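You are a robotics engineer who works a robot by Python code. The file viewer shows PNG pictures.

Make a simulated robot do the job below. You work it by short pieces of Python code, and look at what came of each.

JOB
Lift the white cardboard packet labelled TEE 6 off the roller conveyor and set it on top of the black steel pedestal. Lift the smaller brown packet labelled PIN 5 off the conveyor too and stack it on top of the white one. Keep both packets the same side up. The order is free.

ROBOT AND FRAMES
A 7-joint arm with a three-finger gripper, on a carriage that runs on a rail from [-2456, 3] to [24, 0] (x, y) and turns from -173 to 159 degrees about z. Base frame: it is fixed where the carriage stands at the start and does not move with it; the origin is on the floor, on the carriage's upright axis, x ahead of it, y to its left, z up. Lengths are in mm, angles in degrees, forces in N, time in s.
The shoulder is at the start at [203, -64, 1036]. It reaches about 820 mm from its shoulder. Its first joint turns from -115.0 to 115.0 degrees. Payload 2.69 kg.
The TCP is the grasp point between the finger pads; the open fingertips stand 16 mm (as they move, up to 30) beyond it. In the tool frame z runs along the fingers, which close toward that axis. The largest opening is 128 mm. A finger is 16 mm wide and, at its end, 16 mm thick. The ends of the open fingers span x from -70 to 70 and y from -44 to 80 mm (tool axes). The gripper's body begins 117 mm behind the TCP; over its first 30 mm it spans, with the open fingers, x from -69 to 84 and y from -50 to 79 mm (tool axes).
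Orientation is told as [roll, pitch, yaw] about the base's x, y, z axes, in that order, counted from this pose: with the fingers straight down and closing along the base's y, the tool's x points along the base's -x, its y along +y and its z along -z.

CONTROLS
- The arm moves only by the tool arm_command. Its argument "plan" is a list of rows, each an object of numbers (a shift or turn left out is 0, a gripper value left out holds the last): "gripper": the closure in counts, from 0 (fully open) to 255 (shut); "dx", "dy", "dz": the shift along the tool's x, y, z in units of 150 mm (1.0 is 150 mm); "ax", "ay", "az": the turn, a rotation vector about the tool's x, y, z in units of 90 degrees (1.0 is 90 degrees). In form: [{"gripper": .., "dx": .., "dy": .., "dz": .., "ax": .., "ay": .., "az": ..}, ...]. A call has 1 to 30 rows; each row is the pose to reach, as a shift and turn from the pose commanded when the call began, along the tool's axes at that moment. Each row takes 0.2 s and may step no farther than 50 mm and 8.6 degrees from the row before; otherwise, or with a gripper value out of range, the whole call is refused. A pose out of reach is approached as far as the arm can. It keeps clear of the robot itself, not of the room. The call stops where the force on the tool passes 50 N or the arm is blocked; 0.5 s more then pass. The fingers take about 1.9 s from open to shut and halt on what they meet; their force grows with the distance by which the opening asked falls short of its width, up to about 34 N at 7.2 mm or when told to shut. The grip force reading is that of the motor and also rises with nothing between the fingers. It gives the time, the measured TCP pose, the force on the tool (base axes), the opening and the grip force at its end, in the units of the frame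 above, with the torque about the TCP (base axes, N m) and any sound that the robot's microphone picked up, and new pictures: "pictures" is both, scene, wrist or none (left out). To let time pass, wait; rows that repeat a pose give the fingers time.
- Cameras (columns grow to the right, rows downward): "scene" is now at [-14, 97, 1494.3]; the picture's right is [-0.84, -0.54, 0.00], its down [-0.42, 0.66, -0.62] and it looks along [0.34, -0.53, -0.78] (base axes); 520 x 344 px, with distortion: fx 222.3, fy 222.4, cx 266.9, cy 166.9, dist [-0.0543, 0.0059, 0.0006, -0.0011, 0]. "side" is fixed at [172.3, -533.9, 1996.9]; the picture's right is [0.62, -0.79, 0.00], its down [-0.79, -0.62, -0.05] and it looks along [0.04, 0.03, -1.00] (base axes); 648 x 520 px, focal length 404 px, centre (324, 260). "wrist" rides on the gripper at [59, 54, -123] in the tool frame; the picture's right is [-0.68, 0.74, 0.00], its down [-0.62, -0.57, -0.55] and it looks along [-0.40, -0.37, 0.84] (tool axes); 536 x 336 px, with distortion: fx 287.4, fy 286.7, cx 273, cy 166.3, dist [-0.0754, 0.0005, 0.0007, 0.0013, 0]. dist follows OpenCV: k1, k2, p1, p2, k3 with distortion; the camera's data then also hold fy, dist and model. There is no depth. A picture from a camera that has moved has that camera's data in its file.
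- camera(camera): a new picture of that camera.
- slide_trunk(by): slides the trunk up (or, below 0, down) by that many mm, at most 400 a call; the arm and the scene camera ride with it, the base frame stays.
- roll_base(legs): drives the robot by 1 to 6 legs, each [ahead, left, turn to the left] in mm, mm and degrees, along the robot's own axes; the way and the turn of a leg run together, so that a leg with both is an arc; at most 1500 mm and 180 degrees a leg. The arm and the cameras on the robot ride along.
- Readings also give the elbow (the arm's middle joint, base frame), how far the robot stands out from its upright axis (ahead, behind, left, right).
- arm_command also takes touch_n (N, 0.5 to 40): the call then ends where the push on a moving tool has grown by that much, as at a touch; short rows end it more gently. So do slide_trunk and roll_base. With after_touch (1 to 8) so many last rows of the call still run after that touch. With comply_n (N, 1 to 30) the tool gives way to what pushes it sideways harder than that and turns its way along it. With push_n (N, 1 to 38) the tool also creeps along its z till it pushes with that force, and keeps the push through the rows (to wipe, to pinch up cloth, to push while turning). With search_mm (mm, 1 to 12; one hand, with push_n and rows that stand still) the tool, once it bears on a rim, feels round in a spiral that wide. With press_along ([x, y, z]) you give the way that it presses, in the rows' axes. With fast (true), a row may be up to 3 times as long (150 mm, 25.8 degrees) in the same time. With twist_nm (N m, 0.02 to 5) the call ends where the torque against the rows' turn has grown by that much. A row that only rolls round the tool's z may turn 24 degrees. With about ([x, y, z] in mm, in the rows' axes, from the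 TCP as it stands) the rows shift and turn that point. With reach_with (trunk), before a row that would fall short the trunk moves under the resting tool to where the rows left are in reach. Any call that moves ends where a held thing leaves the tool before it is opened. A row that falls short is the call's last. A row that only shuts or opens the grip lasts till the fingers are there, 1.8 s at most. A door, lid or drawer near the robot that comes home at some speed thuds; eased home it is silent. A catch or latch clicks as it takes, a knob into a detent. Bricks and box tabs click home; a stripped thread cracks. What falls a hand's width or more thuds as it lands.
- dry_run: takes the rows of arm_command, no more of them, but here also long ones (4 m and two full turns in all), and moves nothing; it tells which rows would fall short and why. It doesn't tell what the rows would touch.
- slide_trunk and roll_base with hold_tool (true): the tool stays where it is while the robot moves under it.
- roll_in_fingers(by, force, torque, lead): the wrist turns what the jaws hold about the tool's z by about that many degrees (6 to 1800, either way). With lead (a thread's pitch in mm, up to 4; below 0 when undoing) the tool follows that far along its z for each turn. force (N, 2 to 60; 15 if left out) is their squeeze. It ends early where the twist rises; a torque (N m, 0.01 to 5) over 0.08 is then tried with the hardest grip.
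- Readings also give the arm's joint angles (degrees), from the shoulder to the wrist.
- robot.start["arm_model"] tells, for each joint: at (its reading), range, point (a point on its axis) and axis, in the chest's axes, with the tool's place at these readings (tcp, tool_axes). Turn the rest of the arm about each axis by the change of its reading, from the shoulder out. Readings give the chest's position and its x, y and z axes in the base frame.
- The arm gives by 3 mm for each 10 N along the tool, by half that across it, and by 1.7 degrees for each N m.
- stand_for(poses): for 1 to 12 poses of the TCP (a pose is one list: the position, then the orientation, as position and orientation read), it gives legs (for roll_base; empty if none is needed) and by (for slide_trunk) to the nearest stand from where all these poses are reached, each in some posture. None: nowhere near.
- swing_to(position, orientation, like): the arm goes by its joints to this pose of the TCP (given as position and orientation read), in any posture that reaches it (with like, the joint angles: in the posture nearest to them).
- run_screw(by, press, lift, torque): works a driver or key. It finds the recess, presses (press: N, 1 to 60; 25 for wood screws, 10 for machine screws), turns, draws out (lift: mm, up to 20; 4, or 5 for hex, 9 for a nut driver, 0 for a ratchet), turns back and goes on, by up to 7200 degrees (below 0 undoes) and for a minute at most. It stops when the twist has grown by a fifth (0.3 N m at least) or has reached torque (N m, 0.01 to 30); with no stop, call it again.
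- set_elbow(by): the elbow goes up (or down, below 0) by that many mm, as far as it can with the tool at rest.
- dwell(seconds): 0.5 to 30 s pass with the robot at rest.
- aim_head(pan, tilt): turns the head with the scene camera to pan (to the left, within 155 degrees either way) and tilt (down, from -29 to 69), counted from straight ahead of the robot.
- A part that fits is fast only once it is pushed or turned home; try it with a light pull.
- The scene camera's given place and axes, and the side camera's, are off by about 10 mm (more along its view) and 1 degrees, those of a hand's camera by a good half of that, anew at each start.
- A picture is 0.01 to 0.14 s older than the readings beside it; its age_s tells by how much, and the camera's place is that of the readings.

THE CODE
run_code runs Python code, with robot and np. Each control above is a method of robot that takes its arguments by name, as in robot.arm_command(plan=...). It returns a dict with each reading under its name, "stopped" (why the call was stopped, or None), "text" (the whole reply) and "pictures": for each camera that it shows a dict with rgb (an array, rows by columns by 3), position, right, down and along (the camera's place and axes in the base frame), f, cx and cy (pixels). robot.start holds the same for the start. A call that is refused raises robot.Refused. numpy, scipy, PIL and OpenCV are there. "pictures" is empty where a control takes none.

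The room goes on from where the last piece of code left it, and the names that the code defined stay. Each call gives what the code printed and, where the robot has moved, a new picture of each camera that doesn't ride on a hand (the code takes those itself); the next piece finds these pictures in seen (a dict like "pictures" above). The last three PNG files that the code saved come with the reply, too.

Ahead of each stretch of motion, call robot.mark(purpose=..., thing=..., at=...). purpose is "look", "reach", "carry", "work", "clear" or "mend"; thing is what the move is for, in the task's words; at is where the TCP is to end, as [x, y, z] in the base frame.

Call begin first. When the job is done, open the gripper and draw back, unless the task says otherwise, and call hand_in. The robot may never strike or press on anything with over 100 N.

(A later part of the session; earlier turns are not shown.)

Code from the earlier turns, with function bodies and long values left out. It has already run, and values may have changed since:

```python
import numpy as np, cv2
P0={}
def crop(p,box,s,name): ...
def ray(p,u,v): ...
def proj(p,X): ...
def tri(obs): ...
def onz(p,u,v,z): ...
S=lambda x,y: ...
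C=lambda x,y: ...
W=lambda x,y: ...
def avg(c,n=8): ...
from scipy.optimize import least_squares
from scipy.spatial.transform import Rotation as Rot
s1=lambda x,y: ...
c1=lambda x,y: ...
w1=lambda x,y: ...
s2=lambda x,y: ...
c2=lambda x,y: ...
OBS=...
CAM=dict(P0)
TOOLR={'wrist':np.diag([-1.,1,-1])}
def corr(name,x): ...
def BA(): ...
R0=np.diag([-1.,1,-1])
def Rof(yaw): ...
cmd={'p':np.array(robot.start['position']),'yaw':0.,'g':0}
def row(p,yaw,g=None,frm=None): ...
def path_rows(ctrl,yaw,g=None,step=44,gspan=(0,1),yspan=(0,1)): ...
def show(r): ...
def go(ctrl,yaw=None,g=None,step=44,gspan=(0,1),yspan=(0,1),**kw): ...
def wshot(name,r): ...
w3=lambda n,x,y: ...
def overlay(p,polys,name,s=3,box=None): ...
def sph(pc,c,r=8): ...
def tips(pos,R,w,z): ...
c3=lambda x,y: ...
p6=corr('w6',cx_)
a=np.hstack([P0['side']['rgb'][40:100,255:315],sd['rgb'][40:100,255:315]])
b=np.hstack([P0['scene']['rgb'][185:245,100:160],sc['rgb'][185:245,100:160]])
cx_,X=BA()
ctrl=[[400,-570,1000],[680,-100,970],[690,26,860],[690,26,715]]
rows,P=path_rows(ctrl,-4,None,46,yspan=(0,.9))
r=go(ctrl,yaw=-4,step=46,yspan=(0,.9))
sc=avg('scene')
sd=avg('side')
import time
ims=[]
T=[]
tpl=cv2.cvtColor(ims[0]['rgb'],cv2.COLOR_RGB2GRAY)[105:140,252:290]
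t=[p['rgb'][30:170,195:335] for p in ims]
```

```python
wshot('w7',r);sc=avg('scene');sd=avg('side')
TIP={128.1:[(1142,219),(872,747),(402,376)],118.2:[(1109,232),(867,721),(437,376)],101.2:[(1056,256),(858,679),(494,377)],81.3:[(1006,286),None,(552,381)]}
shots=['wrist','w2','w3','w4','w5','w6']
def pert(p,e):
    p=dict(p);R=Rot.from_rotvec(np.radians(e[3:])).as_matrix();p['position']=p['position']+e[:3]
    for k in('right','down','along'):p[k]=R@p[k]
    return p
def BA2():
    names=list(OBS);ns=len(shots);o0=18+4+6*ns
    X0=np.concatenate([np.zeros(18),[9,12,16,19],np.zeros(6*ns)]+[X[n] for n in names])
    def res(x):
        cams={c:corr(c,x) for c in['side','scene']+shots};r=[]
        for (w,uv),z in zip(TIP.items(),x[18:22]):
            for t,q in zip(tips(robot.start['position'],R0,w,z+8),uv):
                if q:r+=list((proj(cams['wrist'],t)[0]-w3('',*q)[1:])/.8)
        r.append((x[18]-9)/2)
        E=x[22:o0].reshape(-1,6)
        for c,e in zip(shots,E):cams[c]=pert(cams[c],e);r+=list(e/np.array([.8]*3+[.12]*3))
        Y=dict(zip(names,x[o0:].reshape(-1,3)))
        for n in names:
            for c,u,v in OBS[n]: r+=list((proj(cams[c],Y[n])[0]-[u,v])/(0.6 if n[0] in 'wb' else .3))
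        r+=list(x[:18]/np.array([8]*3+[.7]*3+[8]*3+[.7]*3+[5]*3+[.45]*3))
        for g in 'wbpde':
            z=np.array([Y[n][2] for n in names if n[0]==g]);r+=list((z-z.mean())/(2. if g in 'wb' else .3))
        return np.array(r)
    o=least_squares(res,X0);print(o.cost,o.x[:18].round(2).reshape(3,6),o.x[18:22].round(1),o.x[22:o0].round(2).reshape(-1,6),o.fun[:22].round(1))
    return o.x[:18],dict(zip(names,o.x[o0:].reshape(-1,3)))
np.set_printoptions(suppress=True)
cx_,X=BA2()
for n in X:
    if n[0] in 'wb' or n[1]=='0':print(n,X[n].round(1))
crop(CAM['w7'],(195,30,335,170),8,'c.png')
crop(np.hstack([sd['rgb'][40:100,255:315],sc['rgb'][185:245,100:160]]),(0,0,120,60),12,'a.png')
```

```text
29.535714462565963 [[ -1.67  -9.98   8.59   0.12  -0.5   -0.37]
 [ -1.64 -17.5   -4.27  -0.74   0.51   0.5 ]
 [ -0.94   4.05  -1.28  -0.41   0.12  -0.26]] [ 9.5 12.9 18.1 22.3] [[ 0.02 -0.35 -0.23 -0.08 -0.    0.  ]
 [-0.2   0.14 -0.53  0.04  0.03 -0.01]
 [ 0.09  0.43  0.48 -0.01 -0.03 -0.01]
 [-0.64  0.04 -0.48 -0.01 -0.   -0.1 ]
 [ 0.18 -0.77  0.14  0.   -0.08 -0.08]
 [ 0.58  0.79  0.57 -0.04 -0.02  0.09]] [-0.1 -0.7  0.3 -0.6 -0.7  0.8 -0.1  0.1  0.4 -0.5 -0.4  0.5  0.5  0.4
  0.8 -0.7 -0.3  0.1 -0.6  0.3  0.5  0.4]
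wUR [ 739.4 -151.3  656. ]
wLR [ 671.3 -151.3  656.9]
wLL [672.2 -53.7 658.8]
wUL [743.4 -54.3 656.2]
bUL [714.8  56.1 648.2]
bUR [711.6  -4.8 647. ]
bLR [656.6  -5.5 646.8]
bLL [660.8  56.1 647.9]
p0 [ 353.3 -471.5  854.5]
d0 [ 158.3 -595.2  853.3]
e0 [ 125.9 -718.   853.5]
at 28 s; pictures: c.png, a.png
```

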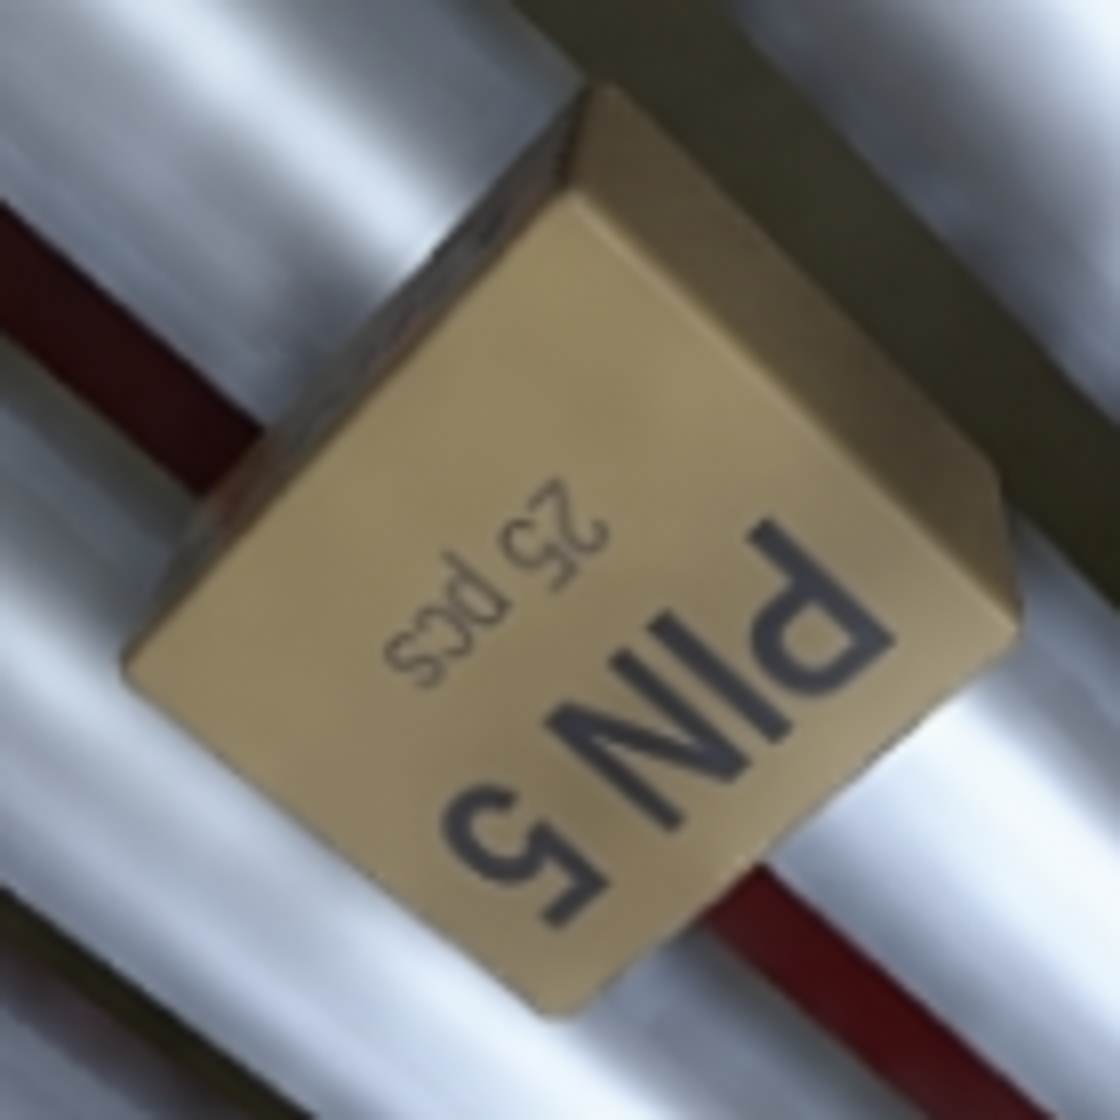

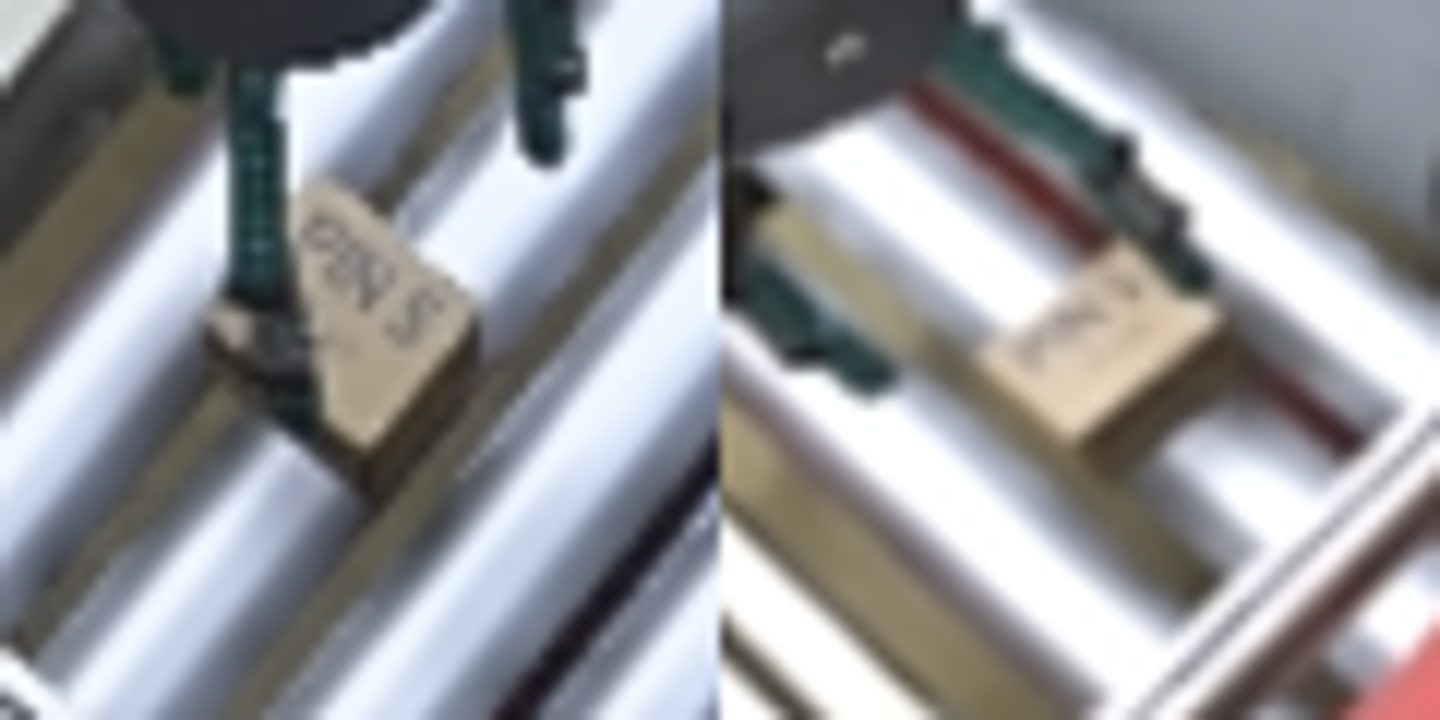

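```python
def boxpts(b):
    c=b[:3];R=Rot.from_euler('zx',[b[3],b[4]],degrees=True).as_matrix();W_,L_,H_=b[5:8]
    d={}
    for n,(sx,sy) in {'UR':(1,-1),'LR':(-1,-1),'LL':(-1,1),'UL':(1,1)}.items():
        d[n]=c+R@[sx*W_/2,sy*L_/2,H_/2];d[n+'b']=c+R@[sx*W_/2,sy*L_/2,-H_/2]
    return d
p7=corr('w7',cx_);psd=corr('side',cx_);psc=corr('scene',cx_)
w8=lambda x,y:(p7,195+x/8-.5,30+y/8-.5)
s12=lambda x,y:(psd,255+x/12-.5,40+y/12-.5)
c12=lambda x,y:(psc,100+(x-720)/12-.5,185+y/12-.5)
ob=[('UR',w8(555,1030)),('LR',w8(112,672)),('LL',w8(573,180)),('UL',w8(1030,630)),('LLb',w8(602,74)),('ULb',w8(995,465)),
('UL',s12(322,172)),('UR',s12(482,316)),('LR',s12(366,455)),('LL',s12(203,318)),('LRb',s12(374,505)),
('UL',c12(972,358)),('LL',c12(1070,450)),('LR',c12(1226,322)),('UR',c12(1125,238)),('LLb',c12(1110,490))]
def fitbox(ob,b0):
    o=least_squares(lambda b:np.concatenate([proj(p,boxpts(b)[n])[0]-[u,v] for n,(p,u,v) in ob]),b0);print(o.x.round(1),o.fun.round(1));return o.x
bb=fitbox(ob,np.array([686,25,630,-4,0,54,61,33.]))
# white on pedestal
p6=corr('w6',cx_)
for z in (896,900,903):
    Q=np.array([onz(p6,*w3('',*xy)[1:],z) for xy in [(737,566),(540,409),(817,120),(1017,336)]]);print(z,Q.tolist(),Q.mean(0))
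for nm,xy in(('w2',(1097,72)),('w3',(1232,167))):print(nm,[onz(corr(nm,cx_),*w3('',*xy)[1:],z) for z in(644,648,652)])
print({k:v.round(1) for k,v in boxpts(bb).items()})
```

```text
[683.9  29.3 631.2  -0.1   4.9  54.2  60.7  37.7] [-0.1 -0.1  0.2  0.4 -0.1 -0.1 -0.1 -0.   0.2 -0.2  0.1  0.5 -0.7  0.3
 -0.2 -0.4 -0.2 -0.1 -0.5  0.1 -0.5  0.6  0.5  0.3  0.2 -0.6 -0.2 -0.2
  0.4  0.4  0.4  0.6]
896 [[34.0, -683.2, 896.0], [32.2, -612.1, 896.0], [133.2, -608.5, 896.0], [136.1, -679.0, 896.0]] [  83.875 -645.7    896.   ]
900 [[36.4, -681.3, 900.0], [34.6, -611.6, 900.0], [133.6, -608.0, 900.0], [136.5, -677.2, 900.0]] [  85.275 -644.525  900.   ]
903 [[38.2, -679.8, 903.0], [36.5, -611.2, 903.0], [133.9, -607.7, 903.0], [136.8, -675.8, 903.0]] [  86.35  -643.625  903.   ]
w2 [array([713.8,  -3.1, 644. ]), array([712.6,  -3.7, 648. ]), array([711.5,  -4.2, 652. ])]
w3 [array([710.8,  -4.9, 644. ]), array([708.9,  -5.7, 648. ]), array([707.1,  -6.6, 652. ])]
{'UR': array([710.9,  -2.6, 647.4]), 'URb': array([710.9,   0.6, 609.9]), 'LR': array([656.7,  -2.5, 647.4]), 'LRb': array([656.7,   0.7, 609.9]), 'LL': array([656.8,  58. , 652.6]), 'LLb': array([656.8,  61.2, 615. ]), 'UL': array([711. ,  57.9, 652.6]), 'ULb': array([711. ,  61.1, 615. ])}
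at 28 s; pictures: none, as the robot has not moved
```

```python
print([onz(p7,*w3('',*xy)[1:],z).tolist() for xy in[(1160,0),(1265,0),(1608,480)] for z in (612,650,690)])
print([onz(psd,u,v,z).tolist() for u,v in[(250,53),(243,50)] for z in (612,650,690)])
cmd.update(p=np.array(r['position']),yaw=-4.1)
crop(sd,(200,0,320,110),9,'a.png')
```

```text
[[697.7, 137.8, 612.0], [687.1, 129.3, 650.0], [676.1, 120.4, 690.0], [715.4, 156.3, 612.0], [702.0, 144.7, 650.0], [687.8, 132.6, 690.0], [922.4, 168.1, 612.0], [874.5, 154.6, 650.0], [824.1, 140.4, 690.0]]
[[663.5, 164.9, 612.0], [650.1, 145.6, 650.0], [635.9, 125.3, 690.0], [656.9, 191.5, 612.0], [643.6, 171.5, 650.0], [629.6, 150.4, 690.0]]
at 28 s; pictures: a.png
```

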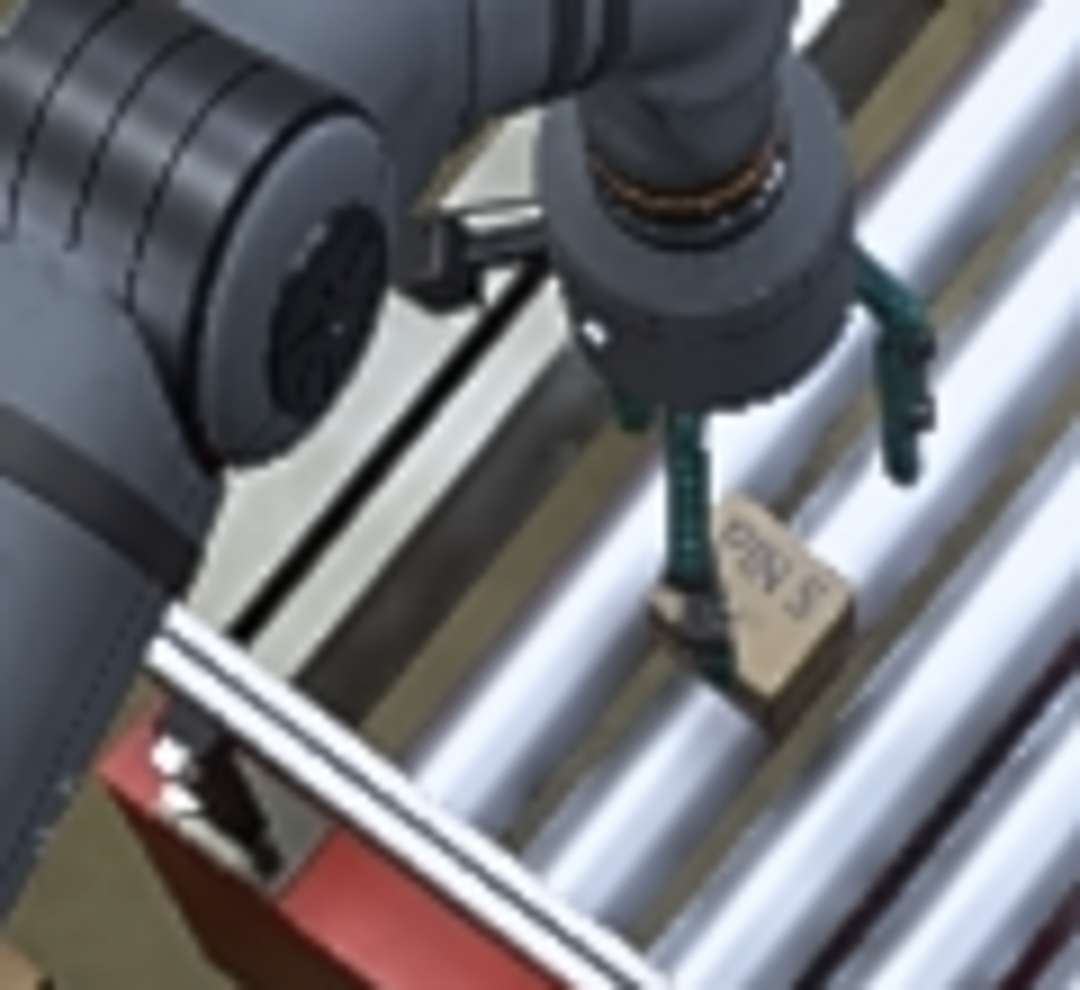

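```python
robot.mark(purpose='reach',thing='brown packet PIN 5',at=[684.7,47,653])
r=go([[685,46,690],[684.7,47,653]],yaw=-1,g=76,step=26)
if not r['stopped']:
    wshot('tmp',r);crop(CAM['tmp'],(0,0,536,336),3,'b.png')
```

```text
t: 29.5
position: [688.0, 48.0, 653.5]
orientation: [0.0, 0.1, -1.0]
wrist_force: [-0.9, 1.0, -0.4]
ft_torque: [0.03, -0.02, 0.0]
width: 91.6
finger_force: 0.2
joint angles: [9.3, -18.1, 79.7, 54.9, -14.0, 53.2, -4.4]
elbow: [500.3, 14.8, 1071.3]
joints allow a turn about the tool's z of: [180.0, -170.0]
trunk travel left (down, up): [-672.0, 318.0]
robot x, y, heading: [-2.3, 0.1, -0.1]
stands out: [758.0, 2666.0, 233.0, 219.0]
chest position: [0.7, 0.2, 1055.4]
chest axes: [[1.0, 0.0, -0.0001], [0.0, 1.0, -0.0002], [0.0001, 0.0002, 1.0]]
head pan, tilt: [-57.3, 51.3]
at 30 s; pictures: scene, side, b.png
```

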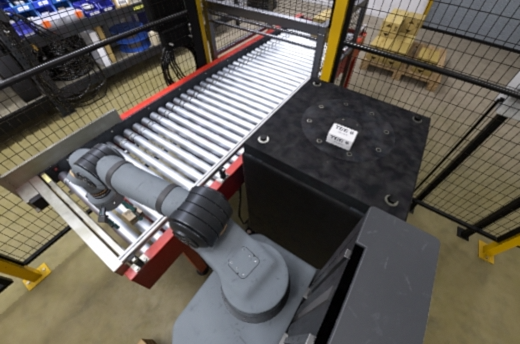

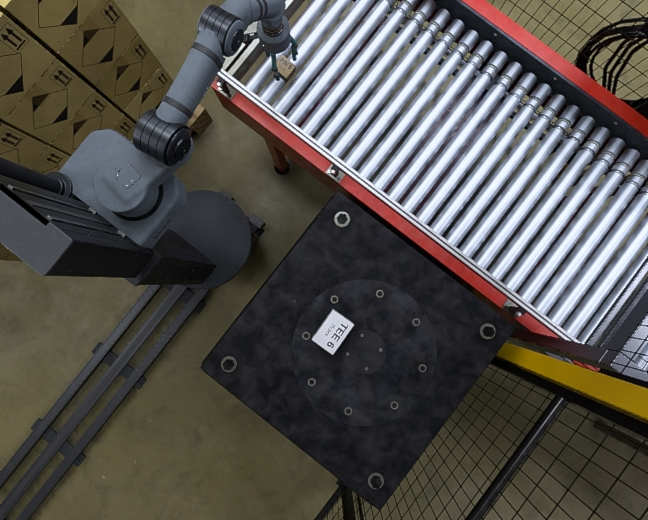

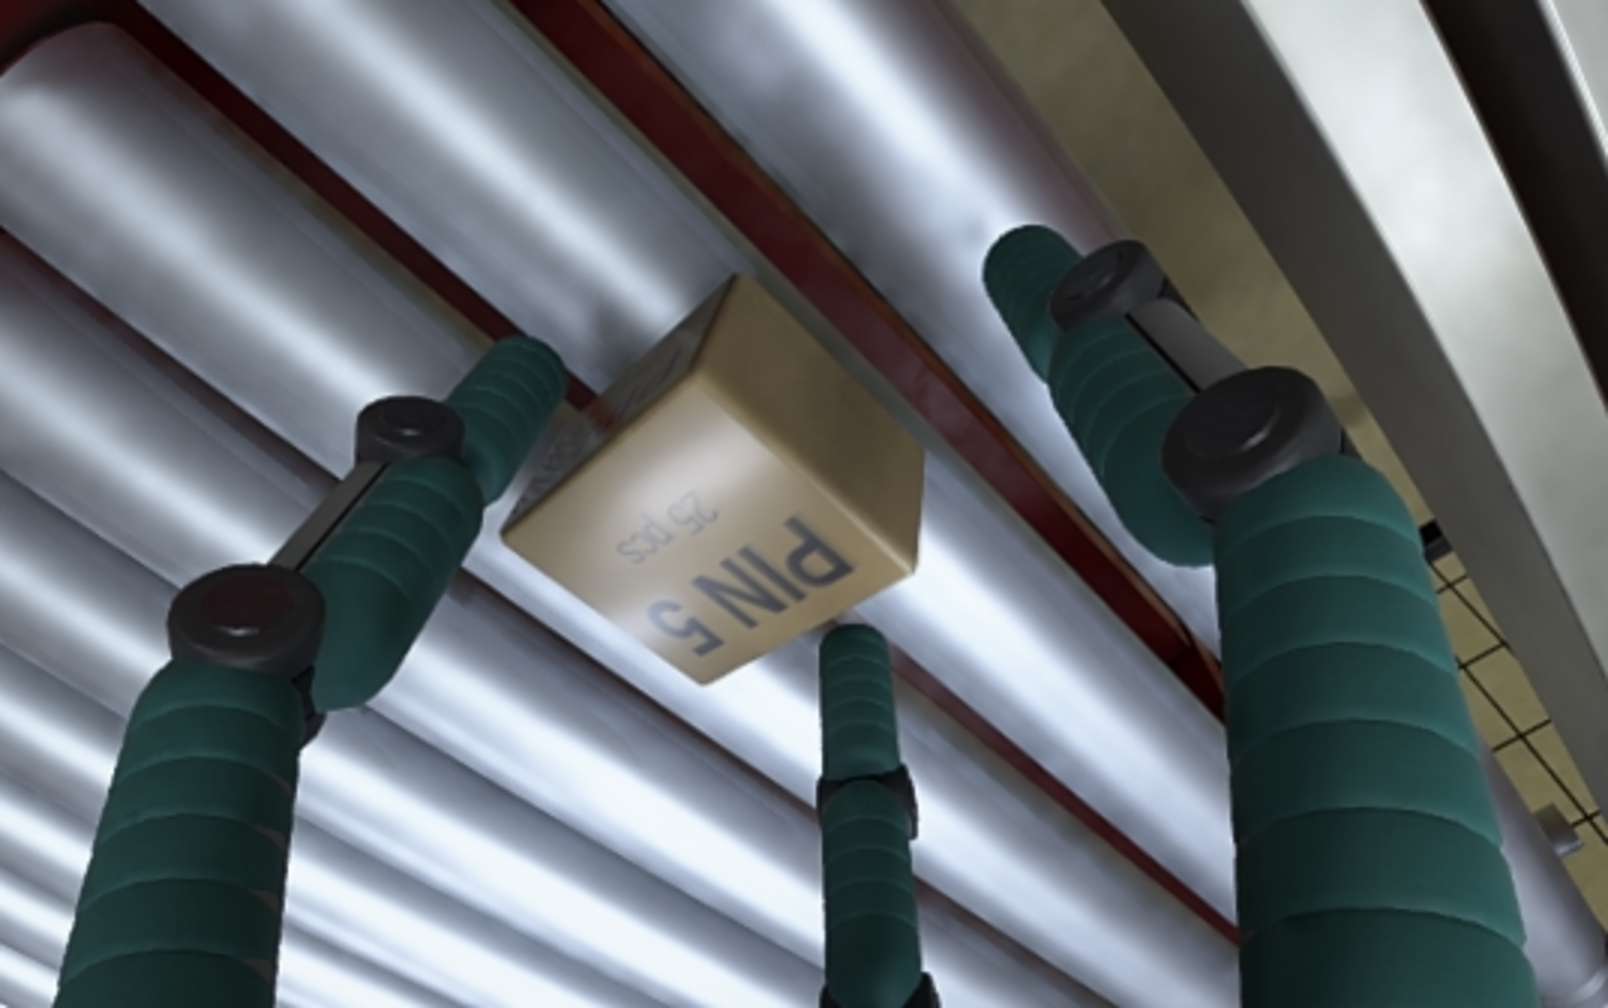

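```python
def fit5(ob,b0):
    f=lambda b:np.r_[b,54.2,60.7,36.5]
    o=least_squares(lambda b:np.concatenate([proj(p,boxpts(f(b))[n])[0]-[u,v] for n,(p,u,v) in ob]),b0);print(o.x.round(1),o.fun.round(1));return o.x
pt=corr('tmp',cx_);q=lambda x,y:(pt,x/3-.5,y/3-.5)
b5=fit5([('UR',q(704,688)),('LR',q(499,539)),('LL',q(698,370)),('UL',q(919,570)),('LLb',q(738,271)),('ULb',q(926,452))],bb[:5])
dx=float(np.clip(b5[0]-687.7,-4,0));print(dx)
cmd['p']=np.array(r['position'])
tgt=cmd['p']+[dx,0,0]
rows=[row(cmd['p']+[dx/2,0,0],-1,88),row(tgt,-1,100),row(tgt,-1,137)]
r=robot.arm_command(plan=rows);print(r['text']);cmd.update(p=tgt,g=137)
wshot('g2',r);crop(CAM['g2'],(0,0,536,336),3,'c.png')
```

```text
[683.2  28.  630.7   0.1  10.4] [-0.3 -0.  -0.1  0.9 -0.5 -0.  -0.4 -0.3  1.6 -0.  -0.3 -0.5]
-4.0
t: 35.6
position: [682.3, 47.7, 654.8]
orientation: [0.0, 0.0, -1.0]
wrist_force: [0.7, 0.0, -0.3]
ft_torque: [-0.03, -0.02, -0.01]
width: 65.0
finger_force: 17.5
joint angles: [10.0, -19.2, 78.7, 57.4, -13.5, 51.3, -3.4]
elbow: [498.1, 19.0, 1076.6]
joints allow a turn about the tool's z of: [180.0, -170.0]
trunk travel left (down, up): [-672.0, 318.0]
robot x, y, heading: [-2.3, 0.1, -0.1]
stands out: [754.0, 2666.0, 232.0, 218.0]
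chest position: [0.6, 0.0, 1055.3]
chest axes: [[1.0, 0.0, 0.0], [0.0, 1.0, 0.0], [0.0, 0.0, 1.0]]
head pan, tilt: [-57.3, 51.3]
at 36 s; pictures: scene, side, c.png
```

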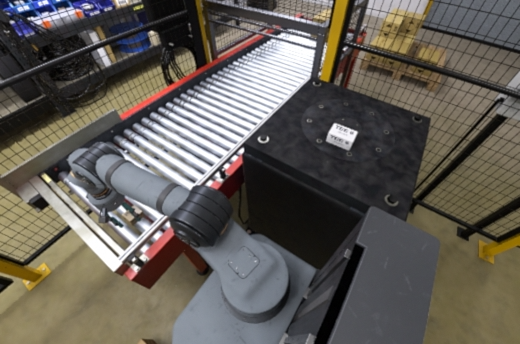

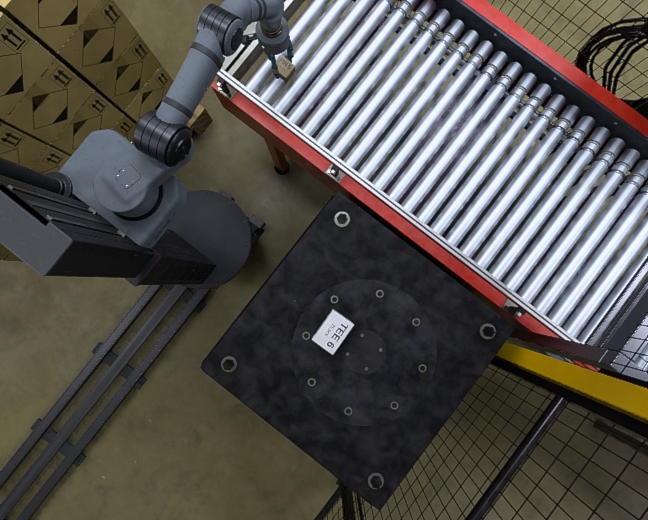

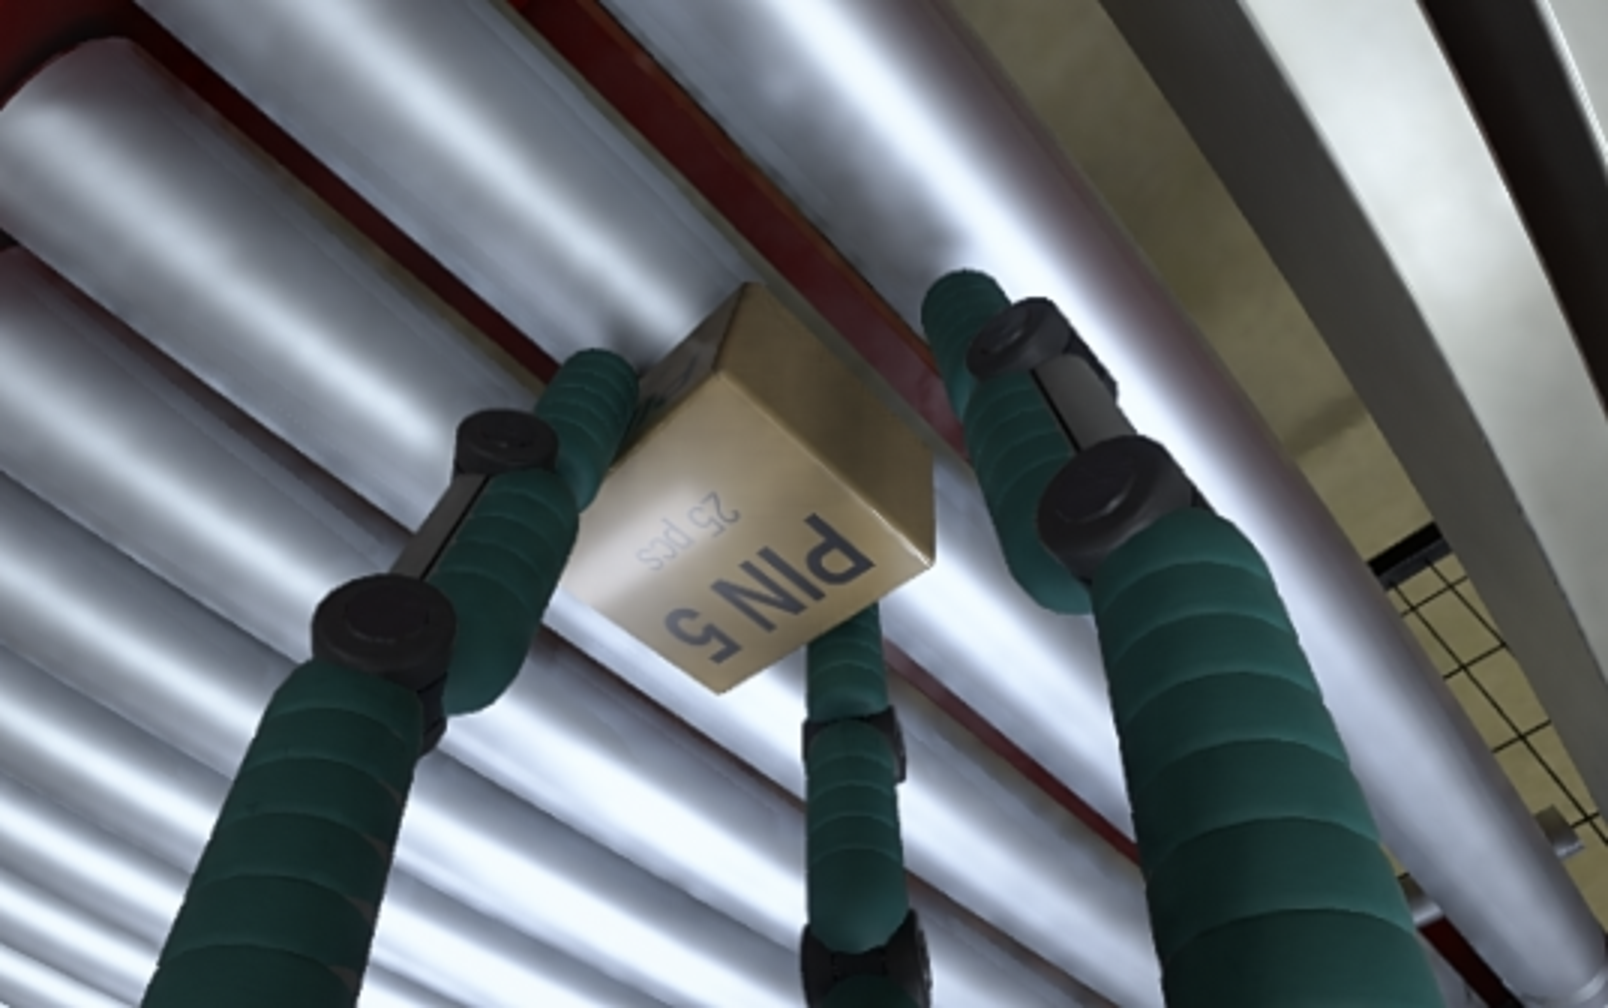

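```python
pt=corr('g2',cx_);q=lambda x,y:(pt,x/3-.5,y/3-.5)
obg=[('UR',q(722,696)),('LL',q(718,369)),('UL',q(938,565)),('LLb',q(752,277)),('ULb',q(935,456))]
b5=fit5(obg,bb[:5])
Rm=TOOLR['g2'];off=Rm.T@(b5[:3]-np.array(r['position']));print(off)
Rb=Rm.T@Rot.from_euler('zx',b5[3:5],degrees=True).as_matrix()
d=boxpts(np.r_[b5,54.2,60.7,36.5])
overlay(CAM['g2'],[(pt,np.array([d[k+s] for k in('UR','LR','LL','UL')]),c) for s,c in(('',(0,255,0)),('b',(255,0,255)))],'c.png',s=7,box=(170,80,340,245))
sd=avg('side');crop(sd,(300,300,365,365),14,'a.png')
```

```text
[683.   28.7 631.5   0.7   7.2] [-0.4  0.4  0.1  0.4 -0.1  0.   0.4  0.2 -0.1 -1.3]
[ -1.01096958 -19.02604961  23.30053554]
at 36 s; pictures: c.png, a.png
```

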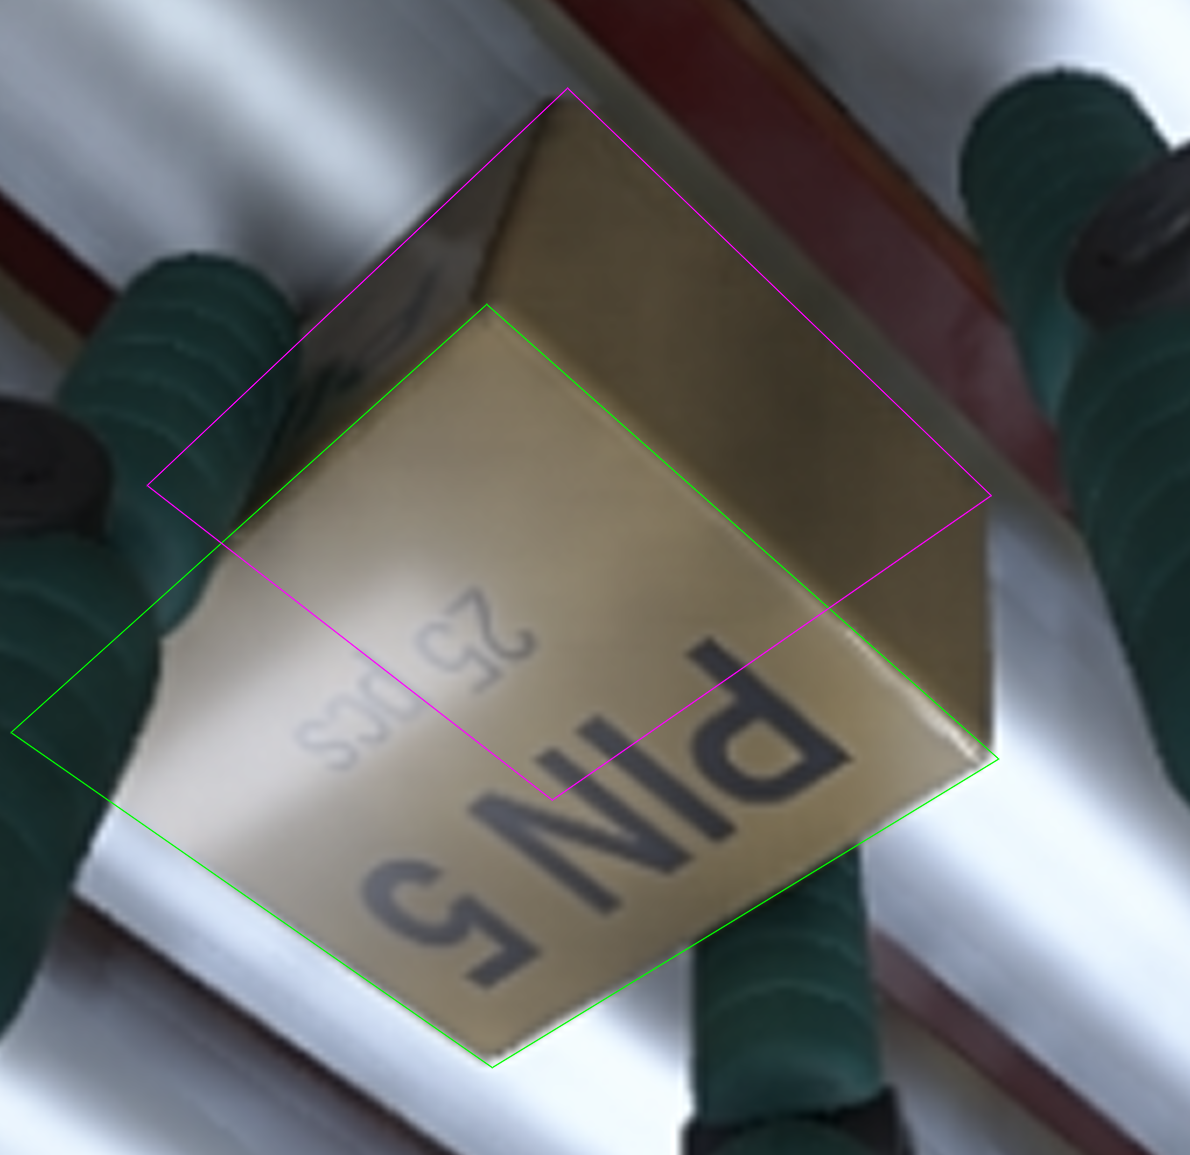

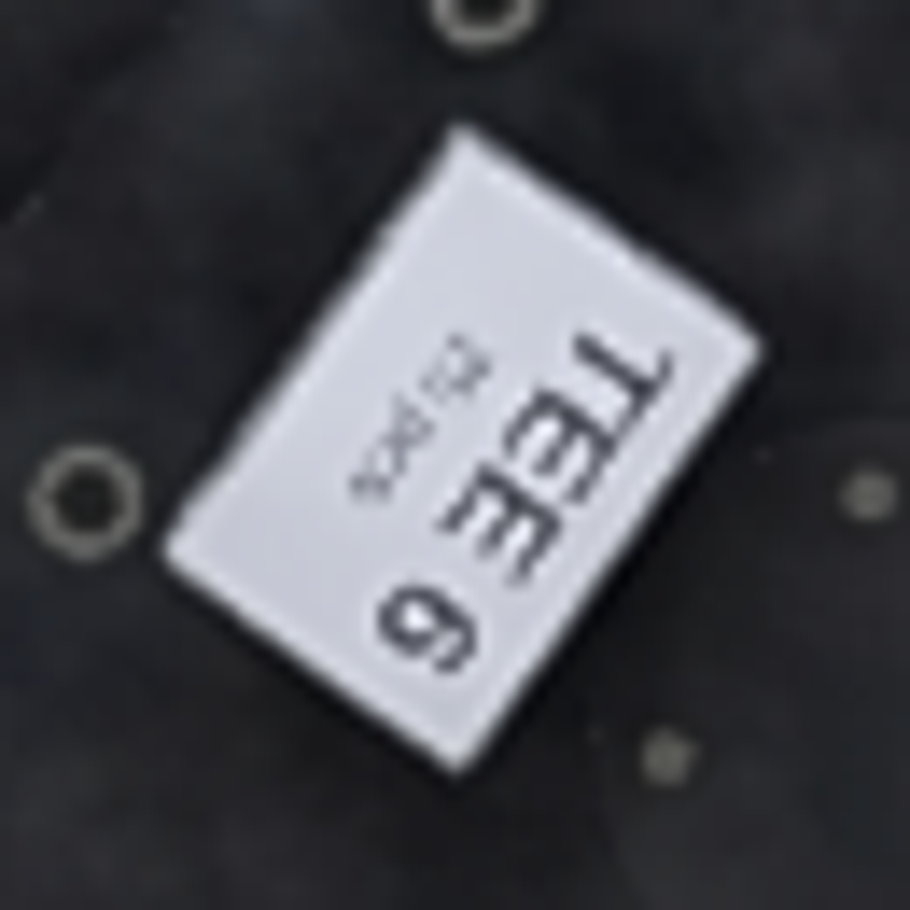

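```python
Rt=lambda yaw,tilt:Rot.from_euler('xz',[tilt,yaw],degrees=True).as_matrix()@R0
def grow(p,R,p0,Rs):
    d=Rs.T@(np.array(p)-p0)/150;a=Rot.from_matrix(Rs.T@R).as_rotvec(degrees=True)/90
    return dict(zip(('dx','dy','dz','ax','ay','az'),map(float,np.r_[d,a])))
cmd['p']=np.array([683,47.6,654.2]);off[0]=-.3
Rf=Rt(-88.7,-7);place=np.array([85.5,-644.3,918.3])-Rf@off;print(place)
ctrl=[[683,47.6,820],[640,-130,1020],[420,-520,1025],[place[0],place[1],1025],list(place+[0,0,18])]
_,P=path_rows(ctrl,-88.7,None,47.5)
N=len(P);f=np.clip((np.arange(1,N+1)-3)/(N-5),0,1)
rows=[grow(p,Rt(-1-87.7*k,-7*k),cmd['p'],Rt(-1,0)) for p,k in zip(P,f)]
t=robot.dry_run(plan=rows)['text'];print(N,t,P[::3].round())
if t.startswith('every'):
    robot.mark(purpose='carry',thing='brown packet PIN 5',at=[float(v) for v in place])
    r=robot.arm_command(plan=rows);print(r['text'])
    wshot('g3',r);crop(CAM['g3'],(0,0,536,336),3,'c.png');crop(avg('scene'),(300,80,390,170),11,'b.png')
```

```text
[ 107.21145557 -643.50722091  939.1081647 ]
28 would fall short: row 24, 25, 26 (row 24: the arm is stretched; short by 12.0 mm and 1.0 degrees; another posture of the arm reaches the last pose; with reach_with the robot looks for a place from which the rows are in reach) [[ 683.   48.  664.]
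 [ 679.   31.  784.]
 [ 664.  -31.  908.]
 [ 626. -139.  989.]
 [ 565. -262. 1019.]
 [ 494. -383. 1023.]
 [ 404. -491. 1024.]
 [ 288. -571. 1025.]
 [ 159. -623. 1013.]
 [ 107. -644.  957.]]
at 36 s; pictures: scene, side
```

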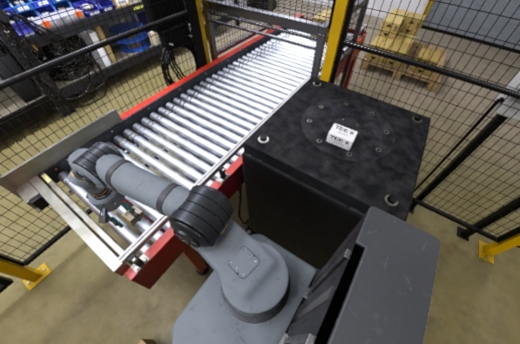

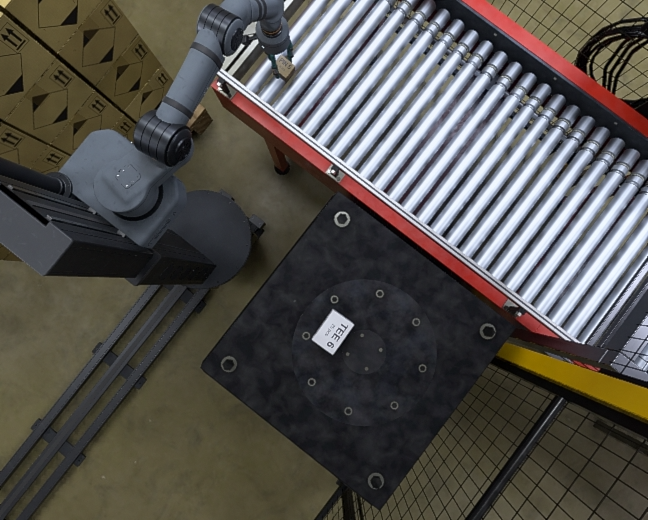

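```python
def mk(ctrl):
    _,P=path_rows(ctrl,-88.7,None,47.5)
    N=len(P);f=np.clip((np.arange(1,N+1)-3)/(N-5),0,1)
    return [grow(p,Rt(-1-87.7*k,-7*k),cmd['p'],Rt(-1,0)) for p,k in zip(P,f)],P
for c2_,z in(([400,-480,1000],990),([380,-440,1000],980),([400,-480,985],975)):
    ctrl=[[683,47.6,810],[630,-130,990],c2_,[place[0],place[1],z],list(place+[0,0,16])]
    rows,P=mk(ctrl)
    ex=[grow(place,Rf,cmd['p'],Rt(-1,0)),grow(place+[5,0,50],Rf,cmd['p'],Rt(-1,0)),grow(place+[70,110,120],Rf,cmd['p'],Rt(-1,0))]
    print(len(rows),robot.dry_run(plan=(rows+ex)[:30])['text']);print(P[-6:].round())
```

```text
27 would fall short: row 29 (row 29: the arm is stretched; short by 24.0 mm and 0.0 degrees; another posture of the arm reaches the last pose; with reach_with the robot looks for a place from which the rows are in reach)
[[ 251. -563.  995.]
 [ 210. -586.  993.]
 [ 170. -609.  988.]
 [ 130. -631.  978.]
 [ 110. -642.  964.]
 [ 107. -644.  955.]]
27 would fall short: row 29 (row 29: the arm is stretched; short by 24.0 mm and 0.0 degrees; another posture of the arm reaches the last pose; with reach_with the robot looks for a place from which the rows are in reach)
[[ 240. -544.  990.]
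 [ 204. -572.  986.]
 [ 167. -599.  982.]
 [ 131. -626.  973.]
 [ 111. -641.  963.]
 [ 107. -644.  955.]]
27 would fall short: row 29 (row 29: the arm is stretched; short by 24.0 mm and 0.0 degrees; another posture of the arm reaches the last pose; with reach_with the robot looks for a place from which the rows are in reach)
[[ 255. -561.  980.]
 [ 215. -583.  978.]
 [ 175. -606.  975.]
 [ 135. -628.  970.]
 [ 112. -641.  962.]
 [ 107. -644.  955.]]
at 36 s; pictures: scene, side
```

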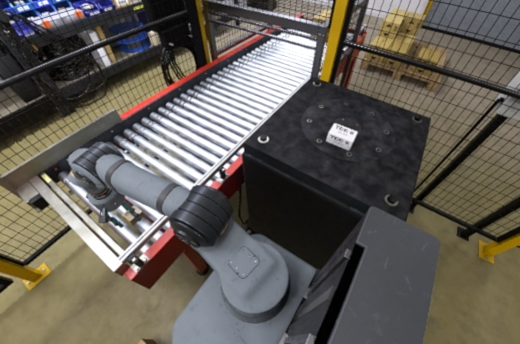

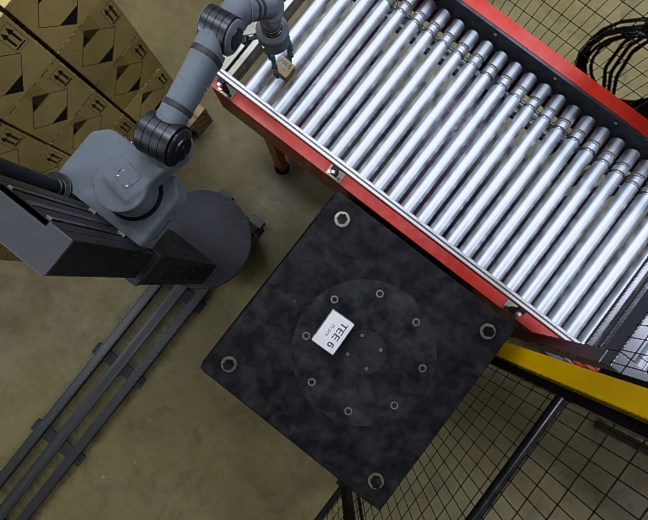

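```python
rows,P=mk([[683,47.6,810],[630,-130,990],[400,-480,1000],[place[0],place[1],990],list(place+[0,0,16])])
robot.mark(purpose='carry',thing='brown packet PIN 5',at=[float(v) for v in place])
r=robot.arm_command(plan=rows);print(r['text'])
wshot('g3',r);crop(CAM['g3'],(0,0,536,336),3,'c.png');crop(avg('scene'),(300,80,390,170),11,'b.png')
```

```text
t: 41.4
position: [109.8, -642.4, 955.0]
orientation: [-7.1, 0.1, -88.5]
wrist_force: [0.1, 0.0, -1.2]
ft_torque: [0.03, -0.02, -0.03]
width: 65.0
finger_force: 17.2
joint angles: [77.0, 7.4, 57.2, 28.9, -45.6, 115.7, -35.0]
elbow: [122.9, -410.7, 1181.8]
joints allow a turn about the tool's z of: [220.0, -140.0]
trunk travel left (down, up): [-672.0, 318.0]
robot x, y, heading: [-2.3, 0.1, -0.1]
stands out: [234.0, 2666.0, 232.0, 711.0]
chest position: [0.6, -0.1, 1055.3]
chest axes: [[1.0, 0.0, 0.0], [0.0, 1.0, 0.0001], [0.0, -0.0001, 1.0]]
head pan, tilt: [-57.3, 51.3]
at 42 s; pictures: scene, side, c.png, b.png
```

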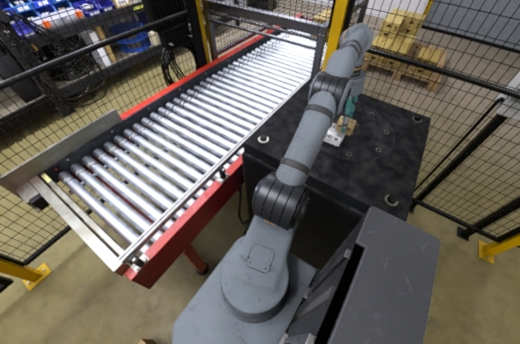

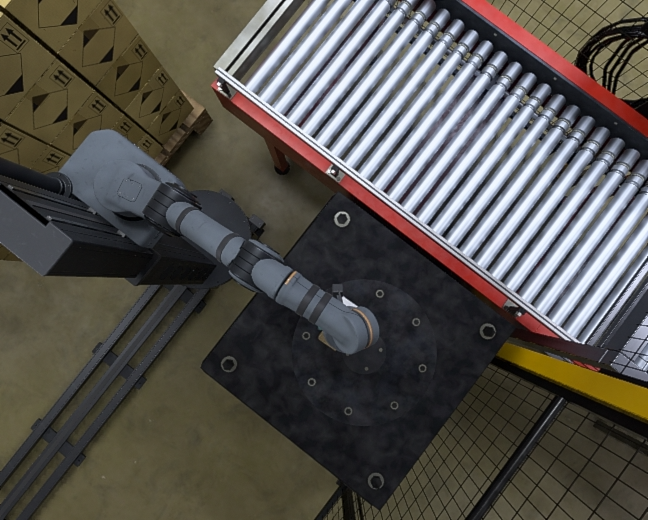

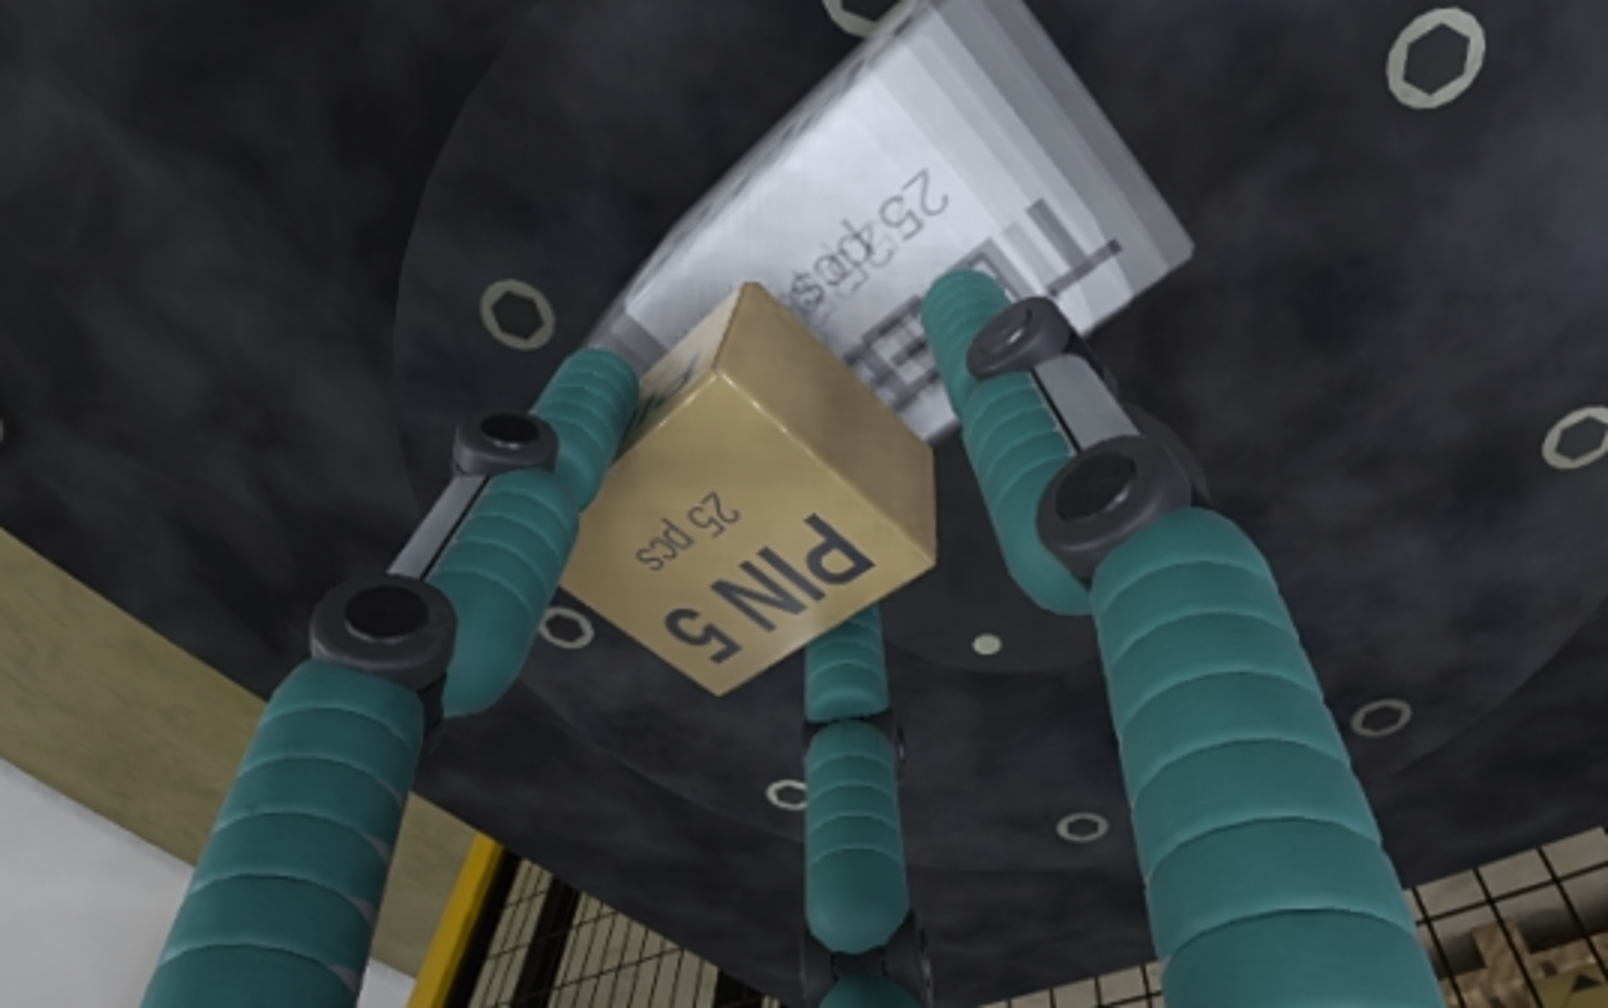

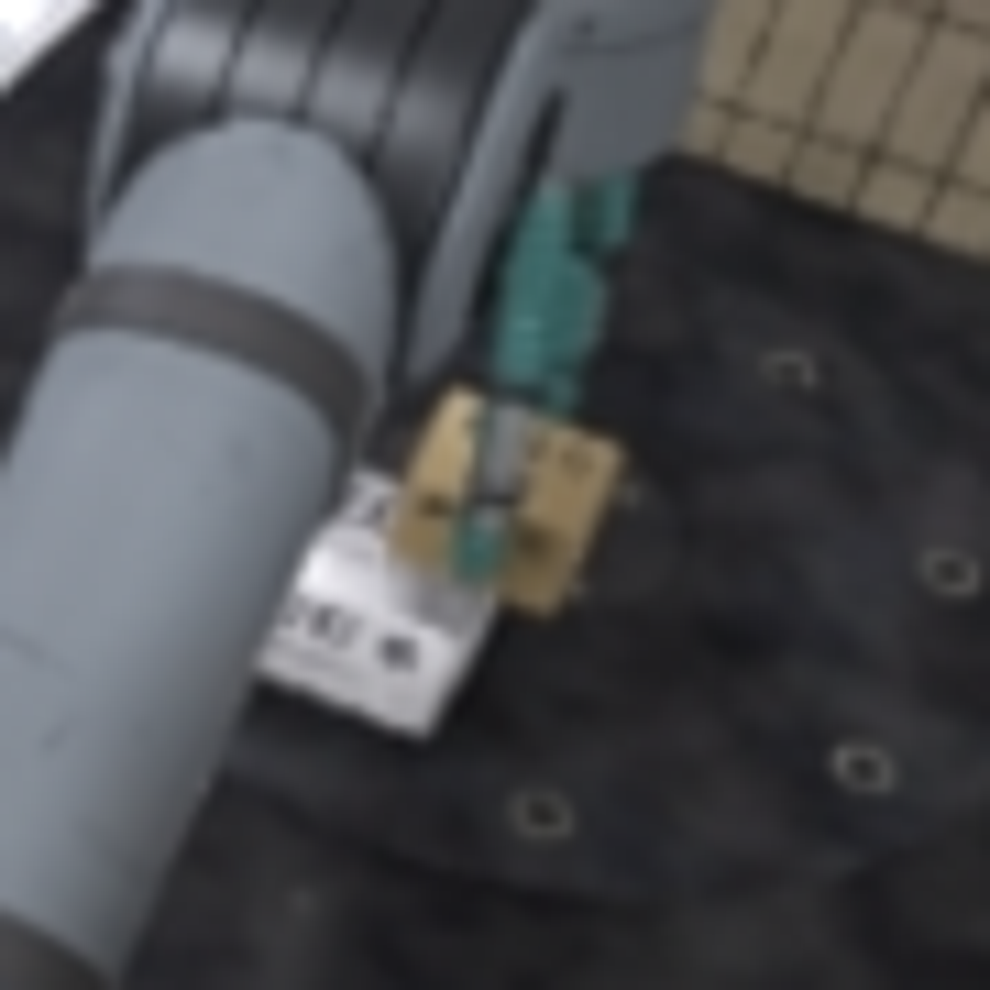

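```python
a=avg('wrist',3)
r=robot.dwell(seconds=0.5);show(r)
wshot('g3',r)
print(np.percentile(np.abs(a['rgb'].astype(float)-CAM['g3']['rgb']).mean(2),[50,99,99.9]))
crop(CAM['g3'],(0,0,536,336),3,'c.png');sc=avg('scene');crop(sc,(300,80,390,170),11,'b.png');sd=avg('side');crop(sd,(300,280,390,370),11,'a.png')
```

```text
{'stopped': None, 't': 42.0, 'position': [110.1, -642.4, 955.2], 'orientation': [-7.2, 0.0, -88.5], 'wrist_force': [0.6, 0.7, -0.5], 'ft_torque': [0.02, -0.06, 0.0], 'width': 65.0, 'finger_force': 17.1, 'joint angles': [76.9, 7.5, 57.1, 29.1, -45.5, 115.5, -34.9], 'elbow': [122.9, -410.7, 1181.8]}
[  0.66666667 184.         192.33333333]
at 42 s; pictures: scene, side, c.png, b.png, a.png
```

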